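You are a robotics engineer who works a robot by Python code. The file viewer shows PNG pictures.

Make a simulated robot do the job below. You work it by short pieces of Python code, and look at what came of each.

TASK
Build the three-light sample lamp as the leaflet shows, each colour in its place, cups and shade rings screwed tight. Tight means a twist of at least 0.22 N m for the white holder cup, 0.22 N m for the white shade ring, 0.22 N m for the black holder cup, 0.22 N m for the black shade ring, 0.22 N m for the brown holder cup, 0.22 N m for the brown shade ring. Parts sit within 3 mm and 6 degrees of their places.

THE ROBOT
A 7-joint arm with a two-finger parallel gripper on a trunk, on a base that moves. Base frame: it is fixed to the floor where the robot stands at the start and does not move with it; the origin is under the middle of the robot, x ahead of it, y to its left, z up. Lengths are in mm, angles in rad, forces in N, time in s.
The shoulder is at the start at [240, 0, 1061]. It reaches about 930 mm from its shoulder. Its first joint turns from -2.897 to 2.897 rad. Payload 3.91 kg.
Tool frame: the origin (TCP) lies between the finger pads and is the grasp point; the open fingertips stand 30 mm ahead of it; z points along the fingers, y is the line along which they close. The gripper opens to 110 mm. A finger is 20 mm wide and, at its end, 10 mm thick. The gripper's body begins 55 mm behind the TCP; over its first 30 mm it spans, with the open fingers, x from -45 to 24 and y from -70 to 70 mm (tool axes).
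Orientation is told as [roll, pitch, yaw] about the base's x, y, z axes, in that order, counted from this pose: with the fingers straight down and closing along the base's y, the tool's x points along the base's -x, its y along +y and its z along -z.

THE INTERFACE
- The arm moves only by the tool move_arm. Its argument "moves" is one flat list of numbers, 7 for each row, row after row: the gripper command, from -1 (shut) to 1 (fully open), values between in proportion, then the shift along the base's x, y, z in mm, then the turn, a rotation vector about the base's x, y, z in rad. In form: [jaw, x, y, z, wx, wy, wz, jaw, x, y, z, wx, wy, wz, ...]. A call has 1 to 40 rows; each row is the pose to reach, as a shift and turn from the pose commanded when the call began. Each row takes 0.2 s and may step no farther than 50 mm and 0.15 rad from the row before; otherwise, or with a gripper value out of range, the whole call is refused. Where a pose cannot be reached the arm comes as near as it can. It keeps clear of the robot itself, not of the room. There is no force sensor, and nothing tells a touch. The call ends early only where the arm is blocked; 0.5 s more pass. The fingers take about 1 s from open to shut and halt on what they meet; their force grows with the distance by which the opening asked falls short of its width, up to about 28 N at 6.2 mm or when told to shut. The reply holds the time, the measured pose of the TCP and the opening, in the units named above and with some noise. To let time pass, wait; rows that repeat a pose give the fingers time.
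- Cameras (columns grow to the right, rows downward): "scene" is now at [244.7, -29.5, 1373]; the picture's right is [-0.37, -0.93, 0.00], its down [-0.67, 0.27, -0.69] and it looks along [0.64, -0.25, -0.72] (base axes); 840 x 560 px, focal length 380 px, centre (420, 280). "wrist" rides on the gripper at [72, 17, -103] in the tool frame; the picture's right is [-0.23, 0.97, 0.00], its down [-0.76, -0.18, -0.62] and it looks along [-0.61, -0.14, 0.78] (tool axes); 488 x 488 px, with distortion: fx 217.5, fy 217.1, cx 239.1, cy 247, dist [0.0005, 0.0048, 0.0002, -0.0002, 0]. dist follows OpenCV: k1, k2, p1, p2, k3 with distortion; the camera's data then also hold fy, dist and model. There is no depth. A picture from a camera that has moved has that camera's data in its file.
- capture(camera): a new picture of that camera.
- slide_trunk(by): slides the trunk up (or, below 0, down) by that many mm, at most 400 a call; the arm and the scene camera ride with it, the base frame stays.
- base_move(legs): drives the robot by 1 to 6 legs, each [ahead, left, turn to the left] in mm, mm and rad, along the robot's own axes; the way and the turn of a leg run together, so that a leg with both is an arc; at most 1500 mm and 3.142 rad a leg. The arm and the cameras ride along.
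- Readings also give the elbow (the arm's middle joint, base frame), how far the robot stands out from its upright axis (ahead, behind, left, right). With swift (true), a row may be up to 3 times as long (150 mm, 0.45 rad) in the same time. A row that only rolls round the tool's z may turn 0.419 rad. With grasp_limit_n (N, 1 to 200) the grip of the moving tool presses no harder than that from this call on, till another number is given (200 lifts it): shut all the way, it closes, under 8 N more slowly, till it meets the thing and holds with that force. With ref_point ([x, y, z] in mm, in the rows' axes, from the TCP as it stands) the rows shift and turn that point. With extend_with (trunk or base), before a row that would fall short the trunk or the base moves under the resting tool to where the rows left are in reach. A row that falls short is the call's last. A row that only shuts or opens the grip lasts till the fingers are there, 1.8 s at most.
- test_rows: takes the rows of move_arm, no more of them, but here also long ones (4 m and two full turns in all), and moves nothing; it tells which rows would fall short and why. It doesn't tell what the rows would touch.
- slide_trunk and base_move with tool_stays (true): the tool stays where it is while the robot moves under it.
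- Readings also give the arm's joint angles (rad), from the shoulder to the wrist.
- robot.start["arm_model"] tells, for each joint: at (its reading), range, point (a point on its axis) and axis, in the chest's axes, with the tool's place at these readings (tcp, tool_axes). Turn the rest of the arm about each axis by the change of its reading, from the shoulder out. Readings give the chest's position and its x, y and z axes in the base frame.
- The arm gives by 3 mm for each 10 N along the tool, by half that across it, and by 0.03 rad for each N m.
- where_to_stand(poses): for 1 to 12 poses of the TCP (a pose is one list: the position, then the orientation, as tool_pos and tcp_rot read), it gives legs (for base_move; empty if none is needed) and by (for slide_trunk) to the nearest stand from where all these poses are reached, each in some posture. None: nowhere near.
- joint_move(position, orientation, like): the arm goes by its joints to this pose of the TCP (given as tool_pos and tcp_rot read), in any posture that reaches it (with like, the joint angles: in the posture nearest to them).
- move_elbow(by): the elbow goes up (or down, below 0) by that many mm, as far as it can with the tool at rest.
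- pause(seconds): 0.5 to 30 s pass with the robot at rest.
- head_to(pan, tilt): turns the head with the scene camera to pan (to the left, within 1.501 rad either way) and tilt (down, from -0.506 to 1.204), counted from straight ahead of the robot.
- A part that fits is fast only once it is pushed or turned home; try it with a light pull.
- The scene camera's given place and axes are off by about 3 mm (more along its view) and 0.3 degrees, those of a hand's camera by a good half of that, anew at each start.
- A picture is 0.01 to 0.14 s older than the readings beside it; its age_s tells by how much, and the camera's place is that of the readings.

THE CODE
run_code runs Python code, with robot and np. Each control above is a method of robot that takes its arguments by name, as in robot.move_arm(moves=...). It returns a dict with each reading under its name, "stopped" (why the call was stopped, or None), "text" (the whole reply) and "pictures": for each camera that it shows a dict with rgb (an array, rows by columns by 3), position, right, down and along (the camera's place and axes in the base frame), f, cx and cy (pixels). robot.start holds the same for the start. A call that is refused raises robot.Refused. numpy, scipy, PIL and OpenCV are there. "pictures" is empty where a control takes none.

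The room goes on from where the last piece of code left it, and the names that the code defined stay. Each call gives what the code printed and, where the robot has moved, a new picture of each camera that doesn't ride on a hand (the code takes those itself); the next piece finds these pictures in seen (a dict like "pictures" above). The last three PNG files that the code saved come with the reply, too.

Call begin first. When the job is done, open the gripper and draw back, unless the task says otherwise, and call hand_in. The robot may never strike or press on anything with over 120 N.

Request:
begin()

```text
The code runs in /workdir/runs/start0.
clock: 0.0
tool_pos: [391.6, -387.3, 1049.1]
tcp_rot: [0.001, -0.002, -0.001]
width: 110.0
joint angles: [0.106, 2.018, 1.326, 1.962, 1.068, 1.609, 1.009]
elbow: [557.3, -68.1, 1224.9]
trunk travel left (down, up): [-576.0, 107.0]
robot x, y, heading: [-0.3, 2.2, 0.003]
stands out: [633.0, 340.0, 340.0, 458.0]
chest position: [138.5, -0.1, 1061.6]
chest axes: [[1.0, 0.0, 0.0], [0.0, 1.0, 0.0], [0.0, 0.0, 1.0]]
head pan, tilt: [-0.377, 0.805]
at 0 s; pictures: scene
```

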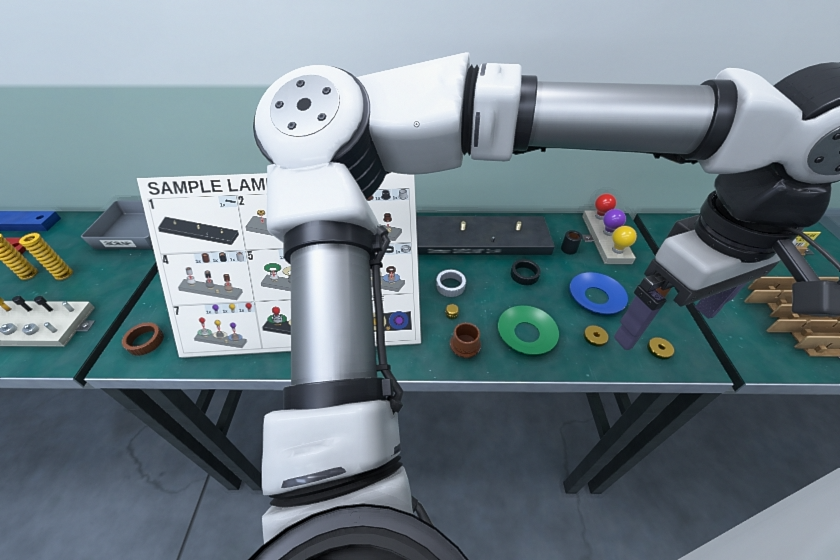

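```python
import json
print({k:(v if k not in('pictures',) else None) for k,v in robot.start.items()})
r=robot.capture(camera='wrist')
from PIL import Image
p=r['pictures']['wrist']
print({k:v for k,v in p.items() if k!='rgb'})
Image.fromarray(p['rgb']).save('w.png')
print({k:v for k,v in robot.start['pictures']['scene'].items() if k!='rgb'})
print(r['text'])
```

```text
{'stopped': None, 'text': 'clock: 0.0\ntool_pos: [391.6, -387.3, 1049.1]\ntcp_rot: [0.001, -0.002, -0.001]\nwidth: 110.0\njoint angles: [0.106, 2.018, 1.326, 1.962, 1.068, 1.609, 1.009]\nelbow: [557.3, -68.1, 1224.9]\ntrunk travel left (down, up): [-576.0, 107.0]\nrobot x, y, heading: [-0.3, 2.2, 0.003]\nstands out: [633.0, 340.0, 340.0, 458.0]\nchest position: [138.5, -0.1, 1061.6]\nchest axes: [[1.0, 0.0, 0.0], [0.0, 1.0, 0.0], [0.0, 0.0, 1.0]]\nhead pan, tilt: [-0.377, 0.805]', 'clock': 0.0, 'tool_pos': [391.6, -387.3, 1049.1], 'tcp_rot': [0.001, -0.002, -0.001], 'width': 110.0, 'joint angles': [0.106, 2.018, 1.326, 1.962, 1.068, 1.609, 1.009], 'elbow': [557.3, -68.1, 1224.9], 'trunk travel left (down, up)': [-576.0, 107.0], 'robot x, y, heading': [-0.3, 2.2, 0.003], 'stands out': [633.0, 340.0, 340.0, 458.0], 'chest position': [138.5, -0.1, 1061.6], 'chest axes': [[1.0, 0.0, 0.0], [0.0, 1.0, 0.0], [0.0, 0.0, 1.0]], 'head pan, tilt': [-0.377, 0.805], 'pictures': None, 'arm_model': {'at': [0.10629, 2.0169, 1.32662, 1.96105, 1.06727, 1.60832, 1.00932], 'range': [[-2.86234, 2.86234], [-1.15192, 2.16421], [-2.56563, 2.56563], [0.03491, 2.56563], [-2.86234, 2.86234], [-2.00713, 2.00713], [-3.00197, 3.00197]], 'point': [[100.0, 0.0, 100.0], [100.0, 0.0, 0.0], [196.9, -10.3, 46.6], [415.6, -68.1, 163.0], [380.8, -181.4, 184.4], [250.5, -388.5, 193.6], [250.5, -388.5, 123.6]], 'axis': [[0.0, 0.0, -1.0], [-0.1061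, -0.9944, 0.0], [0.897, -0.0957, 0.4315], [0.3907, -0.2849, -0.8753], [-0.5323, -0.8457, 0.0376], [0.8463, -0.5327, -0.0001], [-0.0002, 0.0, -1.0]], 'slides': [False, False, False, False, False, False, False], 'tcp': [250.5, -388.5, -11.4], 'tool_axes': [[-1.0, 0.0003, 0.0002], [0.0003, 1.0, 0.0], [-0.0002, 0.0, -1.0]]}}
{'position': array([ 319.3, -372.3, 1152.4]), 'right': array([ 2.253e-01,  9.743e-01, -3.000e-04]), 'down': array([ 0.7611, -0.1759,  0.6244]), 'along': array([ 0.6082, -0.1409, -0.7812]), 'f': 217.5, 'cx': 239.1, 'cy': 247.0, 'fy': 217.1, 'dist': array([ 0.0005,  0.0048,  0.0002, -0.0002,  0.    ]), 'model': 'radial', 'age_s': 0.027}
{'position': array([ 244.7,  -29.5, 1373. ]), 'right': array([-0.3676, -0.93  ,  0.    ]), 'down': array([-0.6705,  0.2651, -0.6929]), 'along': array([ 0.6444, -0.2547, -0.721 ]), 'f': 380.1, 'cx': 420.0, 'cy': 280.0, 'age_s': 0.039}
taken
at 0 s; pictures: w.png
```

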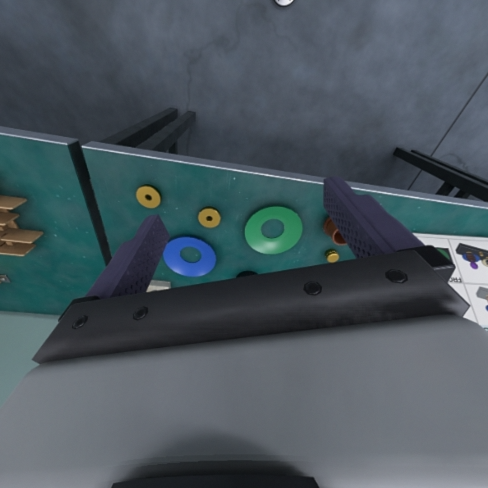

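```python
import numpy as np, cv2
from scipy.spatial.transform import Rotation as Rot
from PIL import Image
np.set_printoptions(precision=3,suppress=True,linewidth=160)
R0=np.diag([-1.,1,-1])
def rpy2R(rpy): return Rot.from_euler('xyz',rpy).as_matrix()@R0
def R2rpy(R): return Rot.from_matrix(R@R0.T).as_euler('xyz')
def brief(r):
    print('t',r['clock'],'pos',r['tool_pos'],'rot',r['tcp_rot'],'w',r['width'],'stop',r['stopped'],'q',r['joint angles'],'elb',r['elbow'])
def save(p,name,box=None,s=1):
    a=p['rgb'] if isinstance(p,dict) else p
    im=Image.fromarray(a)
    if box: im=im.crop(box)
    if s!=1: im=im.resize((int(im.width*s),int(im.height*s)),Image.LANCZOS)
    im.save(name)
def cap(c): return robot.capture(camera=c)['pictures'][c]
print(robot.test_rows(moves=[1,-120,-200,80,0,0,0])['text'])
r=robot.move_elbow(by=-200); print(r['text'])
```

```text
every row is in reach
clock: 1.4
tool_pos: [391.7, -387.2, 1049.2]
tcp_rot: [0.001, 0.0, -0.001]
width: 110.0
joint angles: [0.264, 1.62, 1.075, 1.96, 1.319, 2.005, 0.848]
elbow: [578.8, -120.9, 1093.1]
out of reach, approached as far as the arm can: row 1
trunk travel left (down, up): [-576.0, 107.0]
robot x, y, heading: [-0.3, 2.2, 0.003]
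stands out: [648.0, 340.0, 340.0, 458.0]
chest position: [138.6, 0.0, 1061.3]
chest axes: [[1.0, 0.0, -0.0001], [0.0, 1.0, -0.0001], [0.0001, 0.0001, 1.0]]
head pan, tilt: [-0.377, 0.805]
at 1 s; pictures: scene
```

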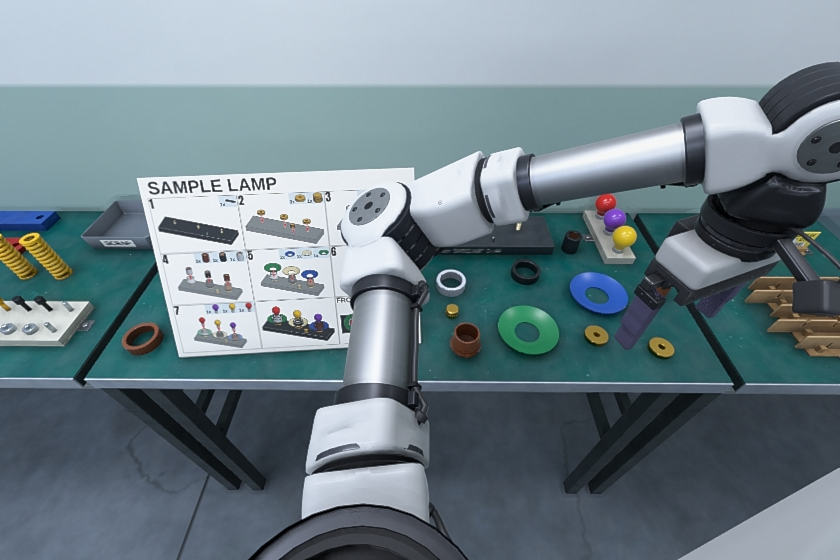

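```python
r=robot.head_to(pan=-1.2,tilt=0.7); save(cap('scene'),'a.png')
r=robot.head_to(pan=0.6,tilt=0.7); save(cap('scene'),'b.png')
r=robot.head_to(pan=-0.2,tilt=0.8)
```

```text
at 7 s; pictures: scene, a.png, b.png
```

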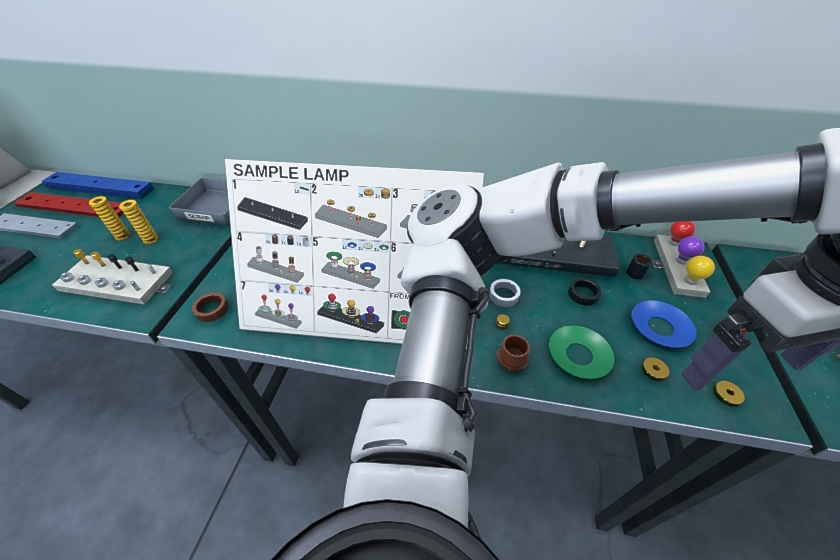

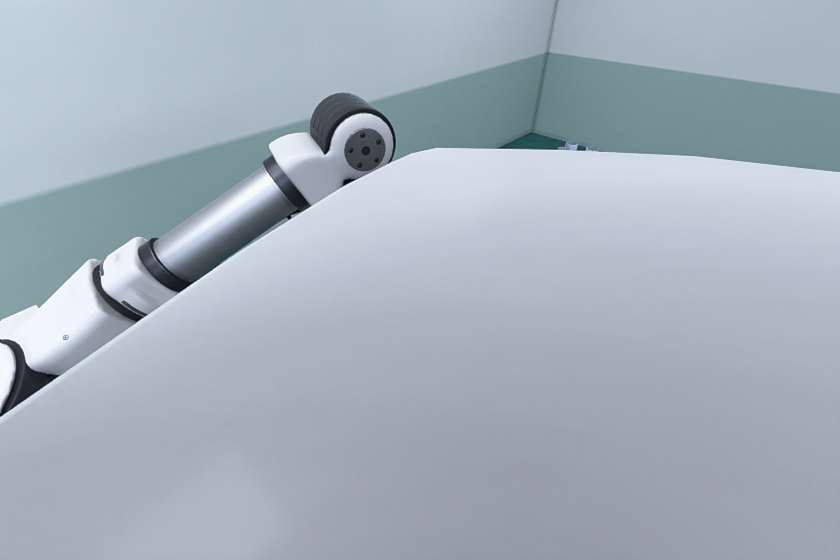

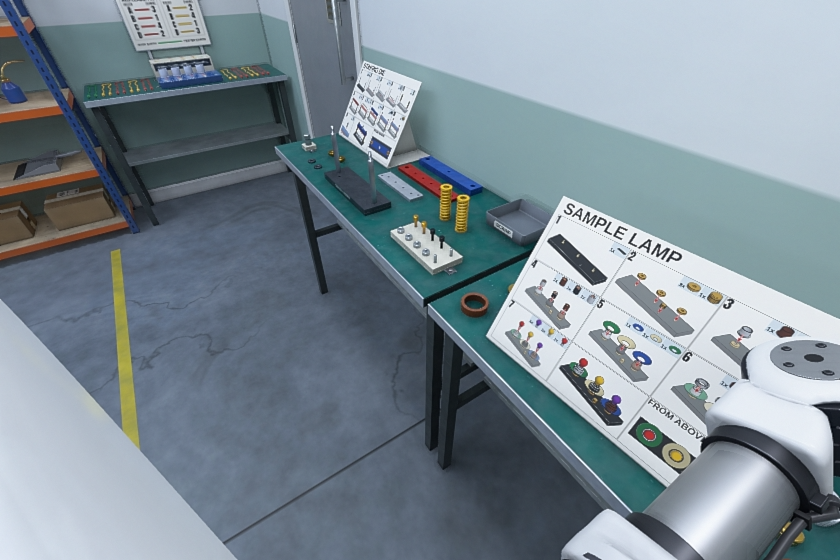

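```python
S={}
def upd(r):
    S['pos']=np.array(r['tool_pos'],float); S['R']=rpy2R(r['tcp_rot']); S['w']=r['width']; S['r']=r; return r
S['jaw']=1.0
def w2j(w): return w/55.-1
def mk_rows(p0,Ra,p1,Rb,jaw,step=40,astep=0.13,nmin=1):
    d=p1-p0; rv=Rot.from_matrix(Rb@Ra.T).as_rotvec()
    n=int(max(nmin,np.ceil(np.linalg.norm(d)/step),np.ceil(np.linalg.norm(rv)/astep)))
    rows=[]
    for i in range(1,n+1):
        rows.append([jaw,*(d*i/n),*(rv*i/n)])
    return rows
def goto(pos=None,R=None,jaw=None,step=40,astep=0.13,nmin=1,quiet=False,**kw):
    # commanded pose tracked in S['cp'],S['cR']
    p0=S['cp'];Ra=S['cR']
    p1=p0.copy() if pos is None else np.array(pos,float)
    Rb=Ra if R is None else R
    if jaw is not None: S['jaw']=jaw
    rows=mk_rows(p0,Ra,p1,Rb,S['jaw'],step,astep,nmin)
    if len(rows)>40:
        k=len(rows)//2; f=k/len(rows)
        rv=Rot.from_matrix(Rb@Ra.T).as_rotvec()
        r=goto(p0+(p1-p0)*f,Rot.from_rotvec(rv*f).as_matrix()@Ra,None,step,astep,1,True,**kw)
        if r['stopped'] or 'out of reach' in r['text']: print(r['text']); return r
        return goto(p1,Rb,None,step,astep,1,quiet,**kw)
    r=upd(robot.move_arm(moves=[float(x) for row in rows for x in row],**kw))
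    S['cp']=p1;S['cR']=Rb
    if r['stopped'] or 'out of reach' in r['text']:
        print('!!',r['text']); sync()
    elif not quiet: brief(r)
    return r
def sync():
    S['cp']=S['pos'].copy();S['cR']=S['R'].copy()
upd(r);sync()
def Rz(a): return Rot.from_rotvec([0,0,a]).as_matrix()
def Rd(yaw): return Rz(yaw)@R0
r=goto([170,-520,1120],Rd(-0.4))
```

```text
t 8.5 pos [169.8, -521.0, 1119.3] rot [-0.001, -0.001, -0.399] w 110.0 stop None q [0.911, 1.988, 1.328, 1.435, 1.175, 1.848, 1.087] elb [415.7, -279.3, 1213.5]
at 9 s; pictures: scene
```

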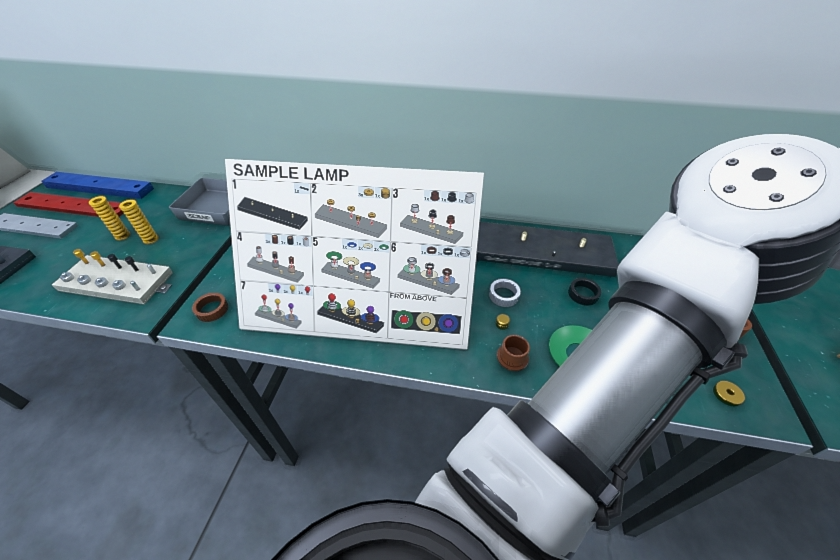

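```python
p=cap('scene'); save(p,'a.png',(215,150,495,360),4)
print({k:v for k,v in p.items() if k!='rgb'})
PS=[p]
```

```text
{'position': array([ 249.4,  -15.8, 1372.9]), 'right': array([-0.2 , -0.98,  0.  ]), 'down': array([-0.703,  0.143, -0.697]), 'along': array([ 0.683, -0.139, -0.717]), 'f': 380.1, 'cx': 420.0, 'cy': 280.0, 'age_s': 0.04}
at 9 s; pictures: a.png
```

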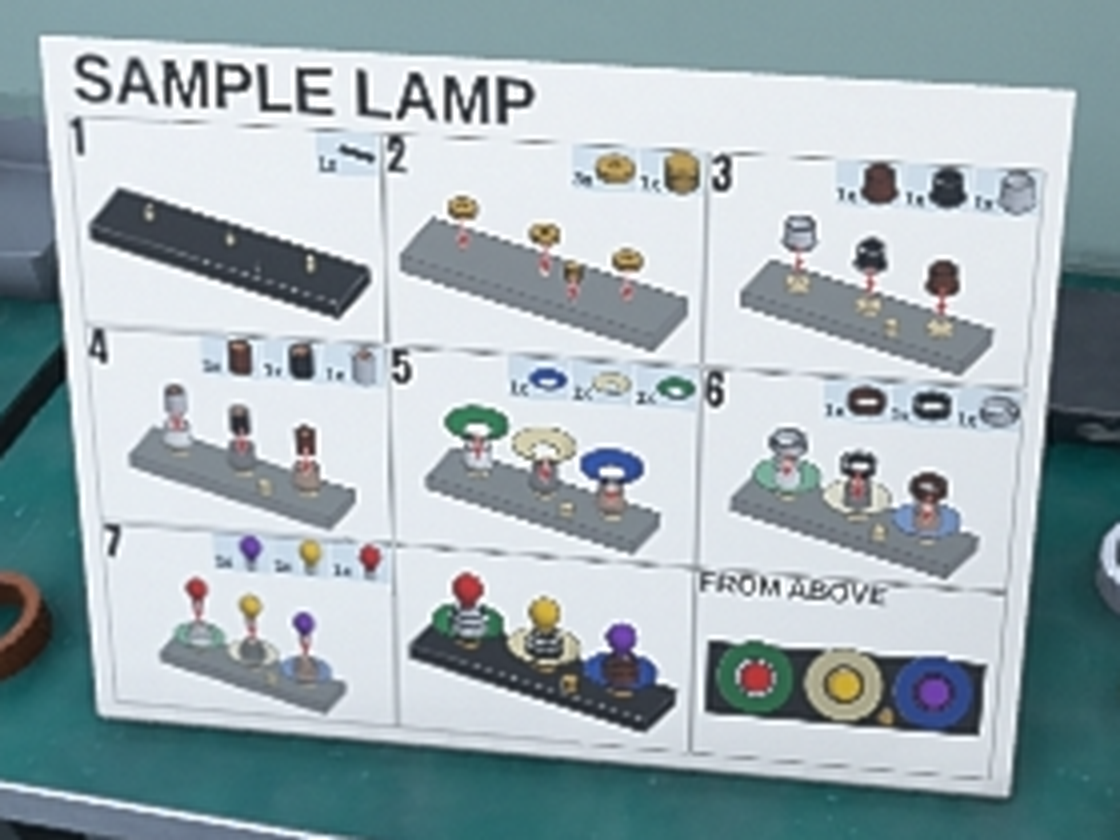

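```python
def ray(p,u,v):
    if 'dist' in p:
        K=np.array([[p['f'],0,p['cx']],[0,p['fy'],p['cy']],[0,0,1]])
        x,y=cv2.undistortPoints(np.array([[[u,v]]],float),K,np.array(p['dist'],float))[0,0]
    else: x,y=(u-p['cx'])/p['f'],(v-p['cy'])/p['f']
    d=p['along']+x*p['right']+y*p['down']; return np.array(p['position'],float),d/np.linalg.norm(d)
def onz(p,u,v,z):
    o,d=ray(p,u,v); return o+d*(z-o[2])/d[2]
def proj(p,X):
    X=np.atleast_2d(X)-p['position']; z=X@p['along']; x=X@p['right']/z;y=X@p['down']/z
    if 'dist' in p:
        k1,k2,p1,p2,k3=p['dist']; r2=x*x+y*y; k=1+k1*r2+k2*r2*r2+k3*r2**3
        x,y=x*k+2*p1*x*y+p2*(r2+2*x*x),y*k+p1*(r2+2*y*y)+2*p2*x*y
        return np.stack([p['cx']+p['f']*x,p['cy']+p['fy']*y],-1)
    return np.stack([p['cx']+p['f']*x,p['cy']+p['f']*y],-1)
def tri(*obs):
    A=np.zeros((3,3));b=np.zeros(3);rs=[]
    for p,u,v in obs:
        o,d=ray(p,u,v);M=np.eye(3)-np.outer(d,d);A+=M;b+=M@o;rs.append((o,M))
    X=np.linalg.solve(A,b); return X,[round(float(np.linalg.norm(M@(X-o))),1) for o,M in rs]
s0=robot.start['pictures']['scene']
w0={'position': np.array([ 319.3, -372.3, 1152.4]), 'right': np.array([ 2.253e-01,  9.743e-01, -3.000e-04]), 'down': np.array([ 0.7611, -0.1759,  0.6244])*np.array([1,1,1]), 'along': np.array([ 0.6082, -0.1409, -0.7812]), 'f': 217.5, 'cx': 239.1, 'cy': 247.0, 'fy': 217.1, 'dist': np.array([ 0.0005,  0.0048,  0.0002, -0.0002,  0.    ])}
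print(tri((s0,661,347),(w0,148,196)))
print(tri((s0,596,335),(w0,209,217)))
print(tri((s0,452,311),(w0,332,256)))
```

```text
(array([ 438.862, -554.929,  818.043]), [1.2, 1.2])
(array([ 502.173, -470.008,  814.412]), [0.9, 0.9])
(array([ 645.937, -252.962,  816.002]), [0.8, 0.8])
at 9 s; pictures: none, as the robot has not moved
```

```python
for n,(u,v) in dict(edgeL=(90,379),edgeR=(735,383),leafL=(179,357),leafR=(422,344),backL=(200,213),backR=(640,214),brownring=(142,341),baseR=(553,254),baseRb=(544,222),rack=(622,262),rack2=(592,215),green=(528,332),blue=(598,295)).items():
    print(n,onz(s0,u,v,808))
p=PS[0]
print(tri((s0,137,178),(p,225,159)),tri((s0,414,168),(p,483,173)),tri((s0,179,357),(p,240,329)),tri((s0,422,344),(p,468,349)))
```

```text
edgeL [739.152 360.194 808.   ]
edgeR [ 342.974 -622.365  808.   ]
leafL [731.171 225.438 808.   ]
leafR [ 601.89  -174.486  808.   ]
backL [1164.902  193.958  808.   ]
backR [ 760.2   -818.667  808.   ]
brownring [791.677 288.259 808.   ]
baseR [ 715.786 -531.294  808.   ]
baseRb [ 820.28  -579.143  808.   ]
rack [ 639.432 -654.684  808.   ]
rack2 [ 800.518 -705.493  808.   ]
green [ 555.129 -363.793  808.   ]
blue [ 581.274 -542.715  808.   ]
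(array([ 891.036,  186.325, 1057.912]), [0.1, 0.1]) (array([ 797.422, -236.914, 1036.044]), [0.0, 0.0]) (array([694.043, 206.194, 850.693]), [0.3, 0.3]) (array([ 615.963, -180.002,  787.57 ]), [1.0, 1.0])
at 9 s; pictures: none, as the robot has not moved
```

```python
r=upd(robot.base_move(legs=[[0,0,-0.386],[90,-60,0]])); print(r['text'])
r=upd(robot.slide_trunk(by=100)); sync(); print(r['text'])
r=robot.head_to(pan=0.0,tilt=0.85)
p=cap('scene');PS.append(p)
```

```text
clock: 11.2
tool_pos: [22.7, -636.1, 1119.1]
tcp_rot: [-0.001, 0.0, -0.783]
width: 110.0
joint angles: [0.908, 1.988, 1.326, 1.438, 1.175, 1.847, 1.086]
elbow: [338.8, -503.2, 1215.3]
trunk travel left (down, up): [-575.0, 107.0]
robot x, y, heading: [59.1, -88.1, -0.382]
stands out: [482.0, 340.0, 340.0, 590.0]
chest position: [190.4, -142.6, 1061.2]
chest axes: [[0.9269, -0.3752, -0.0003], [0.3752, 0.9269, 0.0002], [0.0002, -0.0003, 1.0]]
head pan, tilt: [-0.201, 0.799]
clock: 13.0
tool_pos: [23.9, -636.5, 1219.4]
tcp_rot: [-0.003, 0.0, -0.783]
width: 110.0
joint angles: [0.909, 1.988, 1.323, 1.433, 1.175, 1.85, 1.086]
elbow: [339.1, -503.3, 1311.1]
trunk travel left (down, up): [-675.0, 7.0]
robot x, y, heading: [59.4, -88.6, -0.382]
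stands out: [482.0, 340.0, 340.0, 590.0]
chest position: [190.0, -143.7, 1157.5]
chest axes: [[0.927, -0.3752, -0.0001], [0.3752, 0.927, 0.0], [0.0001, -0.0001, 1.0]]
head pan, tilt: [-0.201, 0.799]
at 14 s; pictures: scene
```

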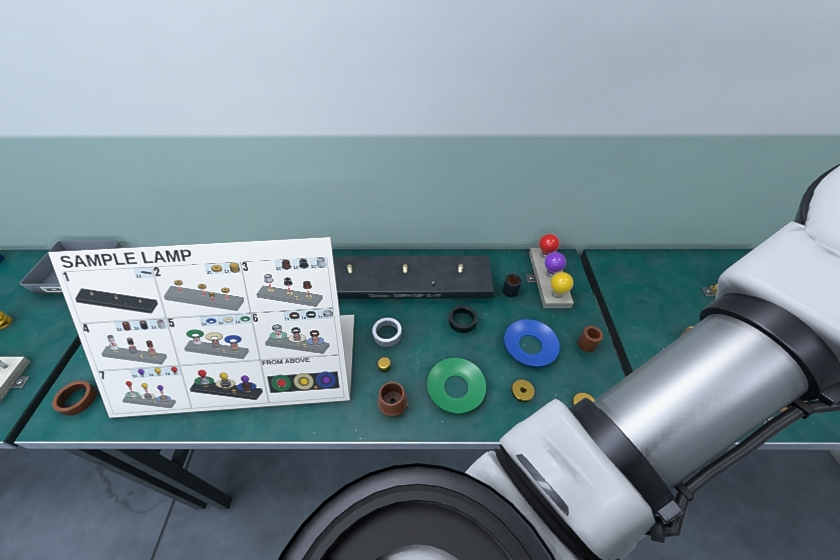

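```python
TH=-0.3845; T=Rz(TH)   # table frame -> base frame
def conv(p):
    q=dict(p)
    for k in('position','right','down','along'): q[k]=T.T@np.array(p[k],float)
    return q
def cap(c): return conv(robot.capture(camera=c)['pictures'][c])
def upd(r):
    S['pos']=T.T@np.array(r['tool_pos'],float); S['R']=T.T@rpy2R(r['tcp_rot']); S['w']=r['width']; S['r']=r; S['q']=np.array(r['joint angles']); return r
def brief(r=None):
    r=r or S['r']
    print('t',r['clock'],'pos',S['pos'].round(1),'rpy',R2rpy(S['R']),'w',r['width'],'stop',r['stopped'],'q',S['q'].round(2),'elb',(T.T@np.array(r['elbow'])).round())
def send(rows,**kw):
    m=[]
    for row in rows: m+= [float(row[0]),*map(float,T@np.array(row[1:4],float)),*map(float,T@np.array(row[4:7],float))]
    return upd(robot.move_arm(moves=m,**kw))
def bad(r): return bool(r['stopped']) or 'out of reach' in r['text']
def goto(pos=None,R=None,jaw=None,step=40,astep=0.13,nmin=1,quiet=False,**kw):
    p0=S['cp'];Ra=S['cR']
    p1=p0.copy() if pos is None else np.array(pos,float)
    Rb=Ra if R is None else R
    if jaw is not None: S['jaw']=jaw
    rows=mk_rows(p0,Ra,p1,Rb,S['jaw'],step,astep,nmin)
    if len(rows)>40:
        f=0.5; rv=Rot.from_matrix(Rb@Ra.T).as_rotvec()
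        r=goto(p0+(p1-p0)*f,Rot.from_rotvec(rv*f).as_matrix()@Ra,None,step,astep,1,True,**kw)
        if bad(r): return r
        return goto(p1,Rb,None,step,astep,1,quiet,**kw)
    r=send(rows,**kw)
    S['cp']=p1;S['cR']=Rb
    if bad(r): print('!!',r['text']); sync()
    elif not quiet: brief(r)
    return r
AM=robot.start['arm_model']
def chest():
    r=S['r']; return T.T@np.array(r['chest position']),T.T@np.array(r['chest axes']).T
def fk(q,ch=None):
    c,C=ch or chest()
    Rm=np.eye(3);t=np.zeros(3);pts=[]
    for i in range(7):
        ax=np.array(AM['axis'][i]);ax/=np.linalg.norm(ax);pt=np.array(AM['point'][i])
        pts.append(c+C@(Rm@pt+t))
        Ri=Rot.from_rotvec(ax*(q[i]-AM['at'][i])).as_matrix()
        t=Rm@(pt-Ri@pt)+t;Rm=Rm@Ri
    return c+C@(Rm@np.array(AM['tcp'])+t),C@Rm@np.array(AM['tool_axes']).T,np.array(pts)
from scipy.optimize import least_squares
LO,HI=np.array(AM['range']).T
def ik(pos,R,q0,ch=None,wq=2.):
    ch=ch or chest()
    def f(q):
        p,Rr,_=fk(q,ch); return np.r_[p-pos,300*Rot.from_matrix(Rr@R.T).as_rotvec(),wq*(q-q0)]
    s=least_squares(f,np.clip(q0,LO+.01,HI-.01),bounds=(LO,HI)); return s.x,np.linalg.norm(s.fun[:6])
def jmove(pos,R,like=None):
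    kw={} if like is None else dict(like=[float(x) for x in like])
    r=upd(robot.joint_move(position=[float(x) for x in T@np.array(pos,float)],orientation=[float(x) for x in R2rpy(T@R)],**kw))
    S['cp']=np.array(pos,float);S['cR']=R
    if bad(r): print('!!',r['text']); sync()
    else: brief(r)
    return r
upd(r);sync();brief();print(fk(S['q']),chest())
PS=[conv(x) for x in PS]; s0=conv(s0)
p=PS[-1]
for n,(u,v) in dict(brownring=(74,398),whitering=(386,332),knob=(384,364),browncup=(392,400),blackring=(462,319),green=(456,384),blue=(531,342),w1=(523,390),w2=(584,401),bsock=(511,288),brsock=(590,340),n1=(350,273),n2=(406,273),n3=(461,273)).items(): print(n,onz(p,u,v,815).round())
print(tri((s0,137,178),(p,49,251)),tri((s0,414,168),(p,331,237)),tri((s0,179,357),(p,109,417)),tri((s0,422,344),(p,350,400)))
print(tri((s0,463,226),(p,406,268)),tri((s0,518,226),(p,461,268)))
```

```text
t 14.2 pos [ 260.6 -581.  1219.8] rpy [-0.003 -0.    -0.399] w 110.0 stop None q [0.91 1.99 1.32 1.43 1.17 1.85 1.09] elb [ 503. -339. 1311.]
(array([ 259.275, -582.562, 1220.254]), array([[-0.922,  0.386, -0.002],
       [ 0.386,  0.922, -0.002],
       [ 0.001, -0.002, -1.   ]]), array([[ 329.894,  -61.897, 1257.6  ],
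       [ 329.894,  -61.897, 1157.6  ],
       [ 390.544, -139.714, 1201.562],
       [ 502.754, -339.522, 1312.019],
       [ 441.04 , -432.546, 1357.218],
       [ 259.582, -582.187, 1425.254],
       [ 259.477, -582.315, 1355.254]])) (array([ 229.898,  -61.885, 1157.6  ]), array([[ 1.,  0.,  0.],
       [-0.,  1.,  0.],
       [ 0.,  0.,  1.]]))
brownring [628. 559. 815.]
whitering [768.   8. 815.]
knob [696.   8. 815.]
browncup [624. -11. 815.]
blackring [ 800. -149.  815.]
green [ 655. -127.  815.]
blue [ 745. -282.  815.]
w1 [ 643. -248.  815.]
w2 [ 622. -353.  815.]
bsock [ 885. -264.  815.]
brsock [ 749. -401.  815.]
n1 [930. 101. 815.]
n2 [930. -28. 815.]
n3 [ 930. -156.  815.]
(array([ 752.053,  503.507, 1060.585]), [0.1, 0.1]) (array([ 780.671,   78.388, 1063.218]), [0.1, 0.1]) (array([599.319, 490.596, 798.781]), [0.4, 0.4]) (array([628.093,  65.136, 803.017]), [1.6, 1.6])
(array([932.294, -28.676, 829.995]), [0.1, 0.1]) (array([ 930.785, -154.237,  831.827]), [0.3, 0.3])
at 14 s; pictures: none, as the robot has not moved
```

```python
r=goto([600,-350,1200],Rd(0))
W=[cap('wrist')]; save(W[-1],'a.png',s=2)
q=S['q']
for pos,yaw in [([800,-50,1200],0),([850,100,1200],0.8),([850,200,1200],1.57),([830,250,1200],2.5)]:
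    q,e=ik(np.array(pos),Rd(yaw),q); print(q,e,fk(q)[2][3])
```

```text
t 16.8 pos [ 599.2 -349.1 1200.5] rpy [ 0.004  0.003 -0.005] w 110.0 stop None q [-0.23  1.9   1.11  1.94  1.08  1.85  1.3 ] elb [ 666.  -15. 1291.]
[-0.873  1.762  1.096  1.691  1.3    2.007  2.216] 0.020041826671289523 [ 578.912  186.908 1244.249]
[-1.007  1.792  1.174  1.395  1.406  1.993  1.874] 0.005259467489816489 [ 543.238  215.675 1252.155]
[-1.086  1.814  1.221  1.214  1.451  1.978  1.375] 0.007699882967329313 [ 520.613  229.647 1258.512]
[-1.163  1.832  1.25   1.176  1.439  1.961  0.56 ] 0.01633431000581509 [ 497.193  242.031 1263.61 ]
at 17 s; pictures: scene, a.png
```

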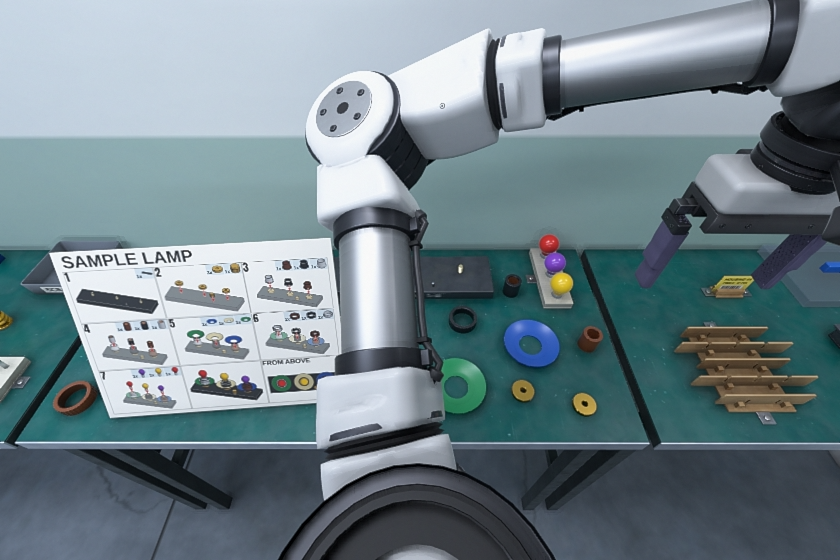

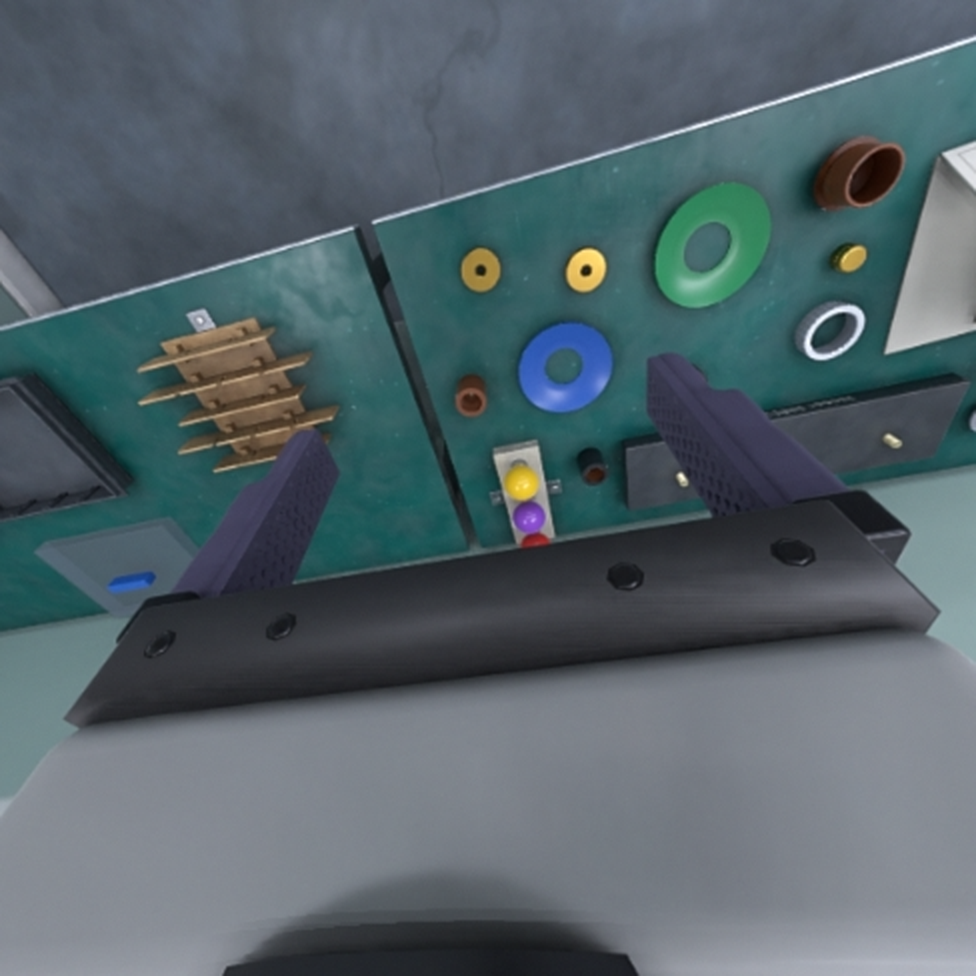

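```python
r=goto([800,-50,1180],Rd(0.6))
W.append(cap('wrist')); save(W[-1],'a.png',s=2)
r=goto([870,280,1180],Rd(1.57))
W.append(cap('wrist')); save(W[-1],'b.png',s=2)
```

```text
t 19.3 pos [ 797.6  -49.8 1180.2] rpy [0.002 0.002 0.599] w 110.0 stop None q [-0.95  1.87  1.24  1.74  1.21  1.84  1.66] elb [ 557.  197. 1278.]
t 21.6 pos [ 867.3  281.  1179.7] rpy [0.001 0.002 1.571] w 110.0 stop None q [-1.05  1.87  1.42  0.93  1.41  1.87  1.65] elb [ 525.  219. 1274.]
at 22 s; pictures: scene, a.png, b.png
```

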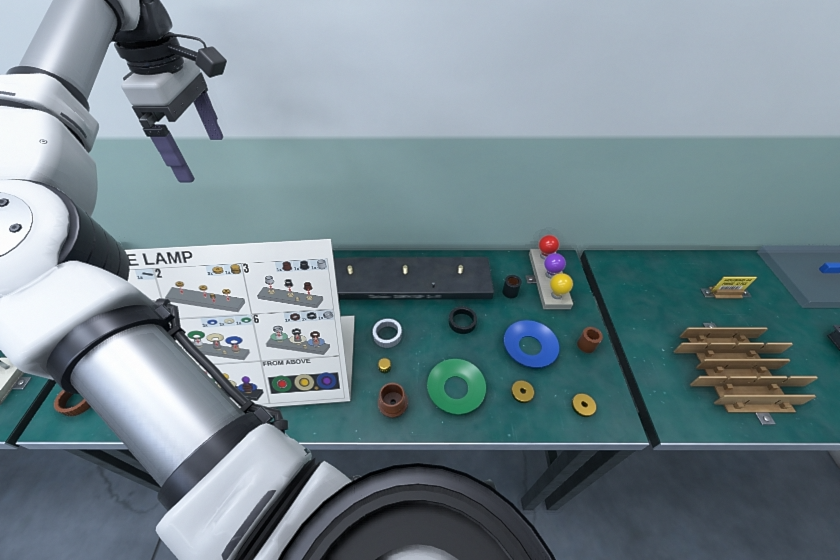

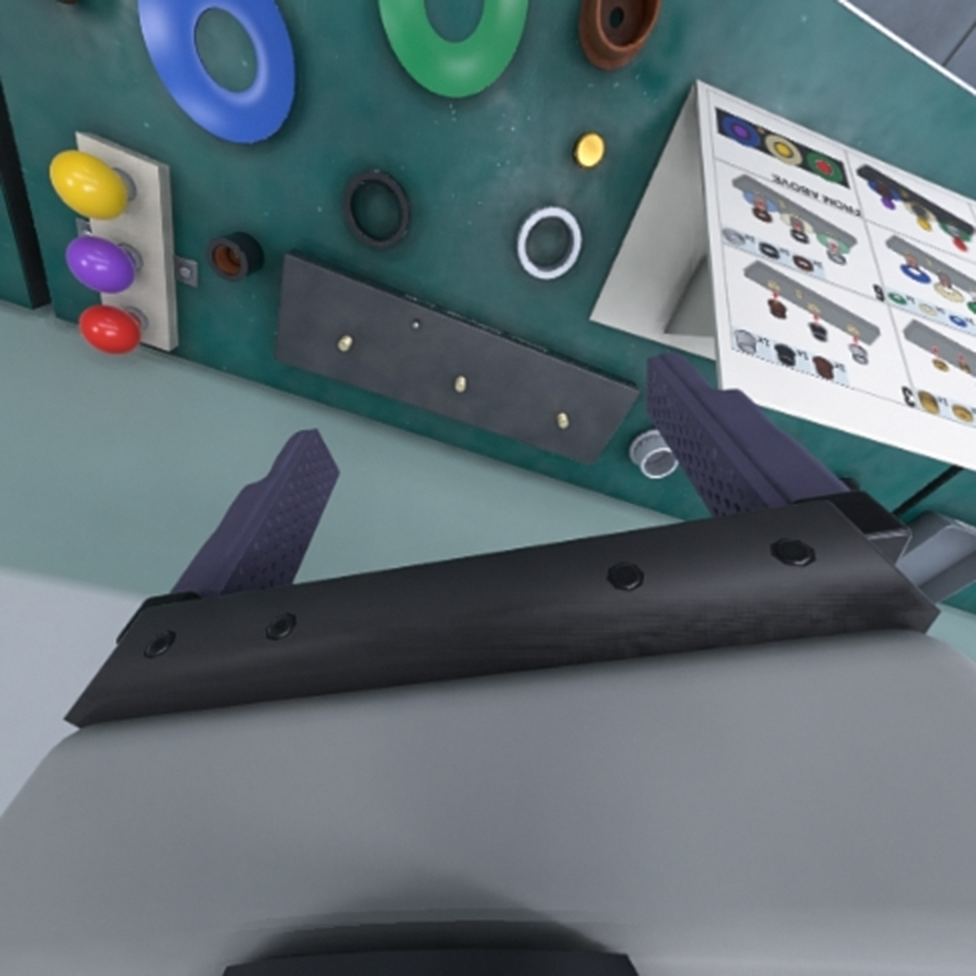

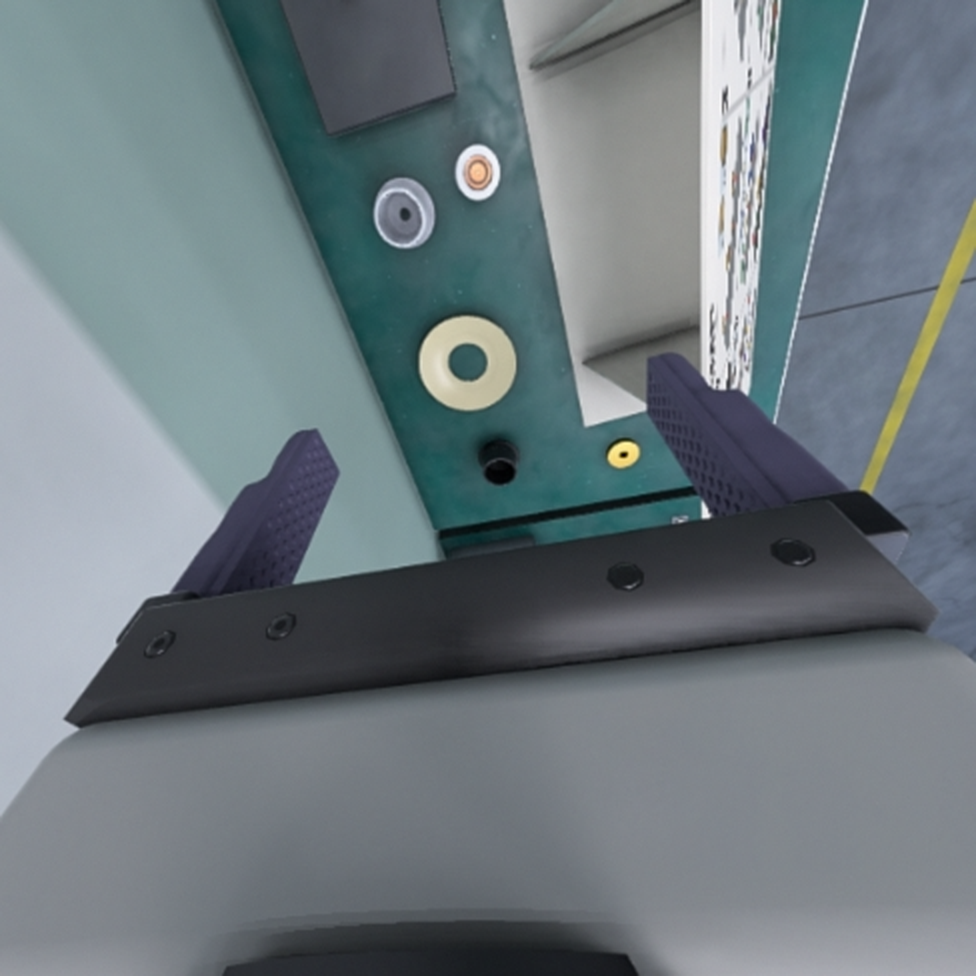

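```python
p=W[-1]
for n,(u,v,z) in dict(wcup=(404,213,830),wsock=(478,172,835),cream=(467,363,815),bcup=(499,466,835),w3=(623,453,810),stand=(585,425,803),stand2=(530,70,803),wall1=(440,530,803),wall2=(215,0,803),baseLF=(455,94,825),baseLB=(330,135,825)).items(): print(n,onz(p,u/2,v/2,z).round())
r=goto([880,450,1170],Rd(1.57))
W.append(cap('wrist')); save(W[-1],'b.png',s=2)
```

```text
wcup [927. 236. 830.]
wsock [857. 223. 835.]
cream [908. 386. 815.]
bcup [899. 516. 835.]
w3 [742. 550. 810.]
stand [786. 502. 803.]
stand2 [803. 170. 803.]
wall1 [1013.  633.  803.]
wall2 [1023.   82.  803.]
baseLF [864. 172. 825.]
baseLB [969. 172. 825.]
!! clock: 22.7
tool_pos: [945.8, 7.7, 1175.7]
tcp_rot: [0.0, 0.001, 1.186]
width: 110.0
joint angles: [-0.759, 1.899, 1.723, 0.19, 1.358, 1.864, 2.136]
elbow: [614.2, -88.3, 1267.2]
out of reach, approached as far as the arm can: row 3 (row 3: the arm is stretched; short by 20.0 mm and 0.0 rad)
joints allow a turn about the tool's z of: [0.873, -5.061]
trunk travel left (down, up): [-675.0, 7.0]
robot x, y, heading: [59.3, -88.5, -0.382]
stands out: [854.0, 340.0, 473.0, 340.0]
chest position: [189.7, -141.7, 1158.9]
chest axes: [[0.927, -0.3751, 0.0003], [0.3751, 0.927, -0.0003], [-0.0001, 0.0004, 1.0]]
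head pan, tilt: [0.0, 0.852]
at 23 s; pictures: scene, b.png
```

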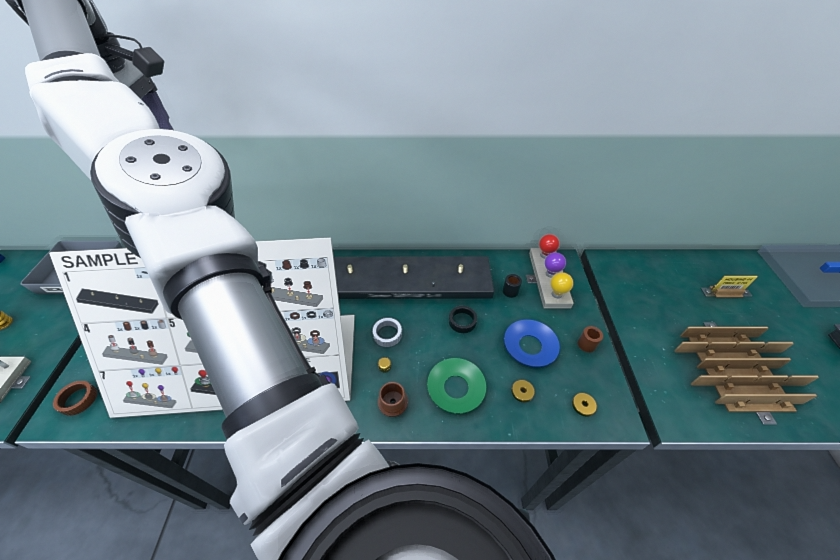

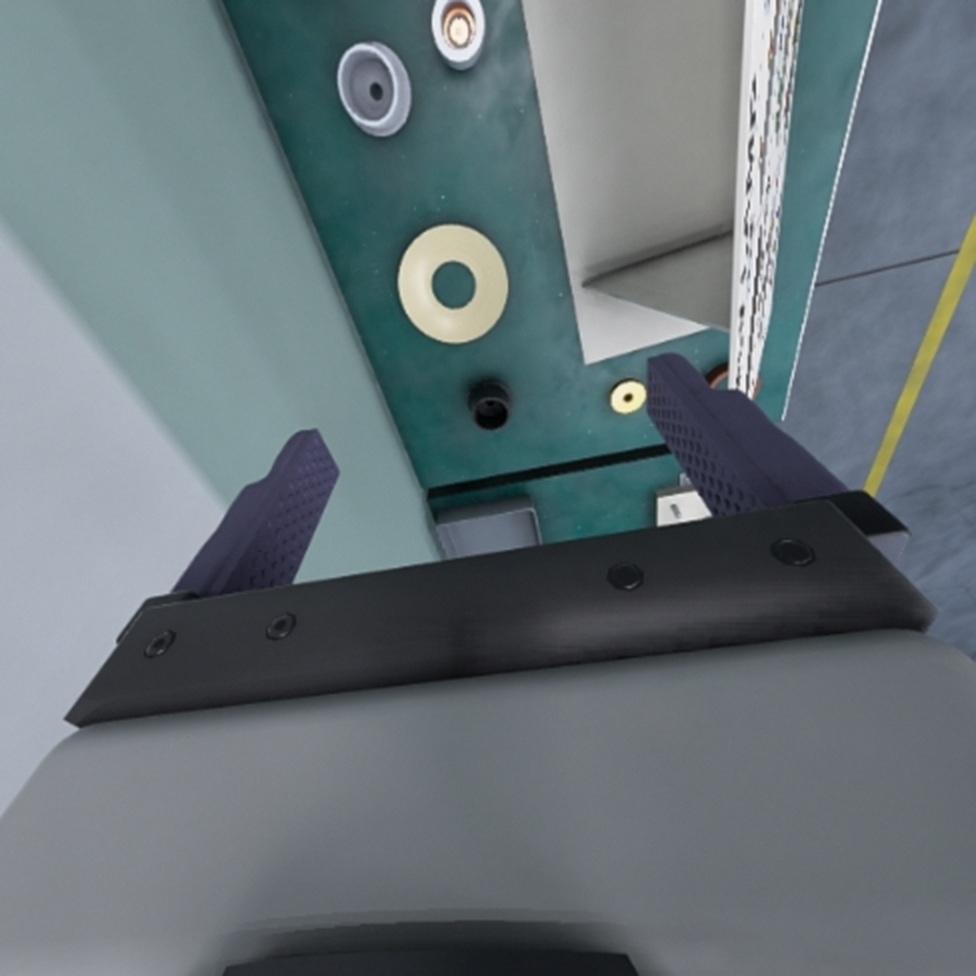

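```python
def Ry(a): return Rot.from_rotvec([0,a,0]).as_matrix()
def Rx(a): return Rot.from_rotvec([a,0,0]).as_matrix()
BL=np.array([599.3,490.6,801]);BR=np.array([628.1,65.1,803]);TL=np.array([752,503.5,1060.6]);TR=np.array([780.7,78.4,1063.2])
ex=(BR-BL+TR-TL)/2;ey=(BL-TL+BR-TR)/2;nn=np.cross(ey,ex);nn/=np.linalg.norm(nn);print(nn,np.linalg.norm(ex),np.linalg.norm(ey))
Rl=Rz(0.07)@Ry(-0.85)@R0
def leafpose(fx,fy,d=190):
    X=TL+fx*ex+fy*ey; return X+nn*d-Rl@np.array([72,17,-103])
q=S['q']
for fx,fy in[(.2,.3),(.5,.3),(.8,.3),(.8,.7),(.5,.7),(.2,.7)]:
    P=leafpose(fx,fy); q,e=ik(P,Rl,q); print(P,(P-TL)@nn,q,round(e,1),fk(q)[2][3].round())
```

```text
[-0.86  -0.055  0.508] 426.2768378647848 301.6979325418058
[ 674.391  395.767 1065.675] 75.26500318065715 [-2.102  1.731  1.577  1.993  1.571  0.649  3.002] 45.7 [ 179.  264. 1216.]
[ 683.016  268.177 1066.365] 75.26500318065716 [-2.139  1.758  1.535  2.238  1.606  0.65   2.868] 0.0 [ 169.  257. 1227.]
[ 691.641  140.587 1067.055] 75.2650031806572 [-2.015  1.703  1.452  2.525  1.976  0.861  2.328] 0.0 [ 207.  277. 1210.]
[630.581 135.347 963.095] 75.26500318065735 [-2.191  1.549  1.811  2.566  2.251  0.72   2.465] 24.7 [ 148.  252. 1143.]
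[621.956 262.937 962.405] 75.26500318065732 [-2.295  1.653  1.8    2.335  1.846  0.509  2.914] 0.0 [ 117.  232. 1180.]
[613.331 390.527 961.715] 75.26500318065727 [-1.966  2.164  2.283  1.948  2.555 -0.28   1.944] 0.1 [ 234.  237. 1341.]
at 23 s; pictures: none, as the robot has not moved
```

```python
Rl=Rz(0.07)@Ry(-0.4)@R0
q=S['q']
for P in [(660,380,1150),(660,380,1050),(675,170,1050),(620,170,970),(610,360,970)]:
    P=np.array(P,float); q,e=ik(P,Rl,q); print(P,(P-TL)@nn,q,round(e,1),fk(q)[2][3].round(),fk(q)[2][5].round())
```

```text
[ 660.  380. 1150.] 131.32550437156908 [-1.808  1.524  1.054  1.781  1.571  1.691  3.002] 42.6 [ 274.  297. 1159.] [ 586.  339. 1339.]
[ 660.  380. 1050.] 80.55110920309092 [-1.93   1.605  1.393  1.882  1.571  1.337  3.002] 41.7 [ 235.  289. 1177.] [ 588.  337. 1237.]
[ 675.  170. 1050.] 79.28314098275581 [-1.857  1.64   1.355  2.304  1.579  1.34   2.594] 0.0 [ 261.  294. 1191.] [ 595.  164. 1239.]
[620. 170. 970.] 85.94859721482146 [-2.044  1.54   1.56   2.456  1.774  1.249  2.631] 0.0 [ 196.  276. 1148.] [ 540.  164. 1159.]
[610. 360. 970.] 84.02535380593537 [-2.075  1.752  1.692  2.046  1.571  0.99   3.002] 36.4 [ 188.  267. 1219.] [ 540.  320. 1155.]
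at 23 s; pictures: none, as the robot has not moved
```

```python
Rl=Rz(0.07)@Ry(-0.6)@Rz(1.2)@R0
cam_t=np.array([72,17,-103.])
def leafpose(fx,fy,d=200):
    X=TL+fx*ex+fy*ey; dirv=Rl@np.array([-0.25,-0.06,0.97]); 
    return X+dirv*d/(dirv@nn)-Rl@cam_t
corners=np.array([[sx,sy,sz] for sx in(-10,10) for sy in(-68,68) for sz in(30,)]+[[sx,sy,-55] for sx in(-45,24) for sy in(-70,70)]+[[110,17,-90]])
q=S['q'];LP=[]
for fx,fy in[(.25,.28),(.75,.28),(.8,.68),(.5,.68),(.2,.68)]:
    P=leafpose(fx,fy,175); LP.append(P); q,e=ik(P,Rl,q); print(P.round(),((P+corners@Rl.T-TL)@nn).min().round(),q,round(e,1),fk(q)[2][3].round(),fk(q)[2][5].round())
```

```text
[ 683.  413. 1061.] 9.0 [-1.921  1.487  1.314  1.703  1.524  1.244  2.111] 0.0 [ 238.  289. 1137.] [ 568.  405. 1230.]
[ 698.  200. 1062.] 9.0 [-1.897  1.499  1.317  2.281  1.723  1.27   1.475] 0.0 [ 246.  291. 1142.] [ 582.  192. 1231.]
[638. 174. 958.] 9.0 [-2.119  1.361  1.613  2.485  1.991  1.167  1.477] 0.0 [ 176.  258. 1082.] [ 523.  166. 1127.]
[629. 301. 957.] 9.0 [-2.177  1.346  1.543  2.165  1.77   1.119  1.895] 0.0 [ 158.  248. 1079.] [ 514.  293. 1127.]
[621. 429. 957.] 9.0 [-2.094  1.336  1.458  1.76   1.603  1.149  2.261] 0.0 [ 184.  261. 1079.] [ 505.  421. 1126.]
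at 23 s; pictures: none, as the robot has not moved
```

```python
def rect(p,fx0,fx1,fy0,fy1,s=4):
    w=int((fx1-fx0)*426*s);h=int((fy1-fy0)*302*s)
    U,V=np.meshgrid(np.linspace(fx0,fx1,w),np.linspace(fy0,fy1,h))
    X=TL+U[...,None]*ex+V[...,None]*ey
    uv=proj(p,X.reshape(-1,3)).reshape(h,w,2).astype(np.float32)
    return cv2.remap(p['rgb'],uv[...,0],uv[...,1],cv2.INTER_LANCZOS4)
goto([700,330,1190],Rz(0.07)@Ry(-0.2)@Rz(1.3)@R0)
LF=[]
for i,(fx,fy) in enumerate([(.5,.28),(.8,.28),(.8,.55)]):
    r=goto(leafpose(fx,fy,210),Rl)
    if bad(r): break
    p=cap('wrist');LF.append(p); save(rect(p,fx-.3,fx+.25,fy-.25,fy+.3),'abc'[i]+'.png')
```

```text
t 24.8 pos [ 699.3  328.7 1188.4] rpy [-0.192 -0.056  1.378] w 110.0 stop None q [-1.72  1.92  1.31  1.58  1.22  1.61  1.82] elb [ 313.  277. 1289.]
t 26.0 pos [ 665.8  296.3 1087.1] rpy [-0.572 -0.206  1.333] w 110.0 stop None q [-2.04  1.6   1.32  2.09  1.5   1.18  1.8 ] elb [ 195.  277. 1180.]
t 27.4 pos [ 673.3  167.5 1087.2] rpy [-0.568 -0.205  1.331] w 110.0 stop None q [-1.98  1.68  1.29  2.38  1.6   1.16  1.39] elb [ 219.  280. 1206.]
t 29.2 pos [ 632.   165.3 1017.4] rpy [-0.568 -0.203  1.332] w 110.0 stop None q [-2.05  1.21  1.32  2.52  1.86  1.46  1.5 ] elb [ 201.  254. 1035.]
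at 29 s; pictures: scene, a.png, b.png, c.png
```

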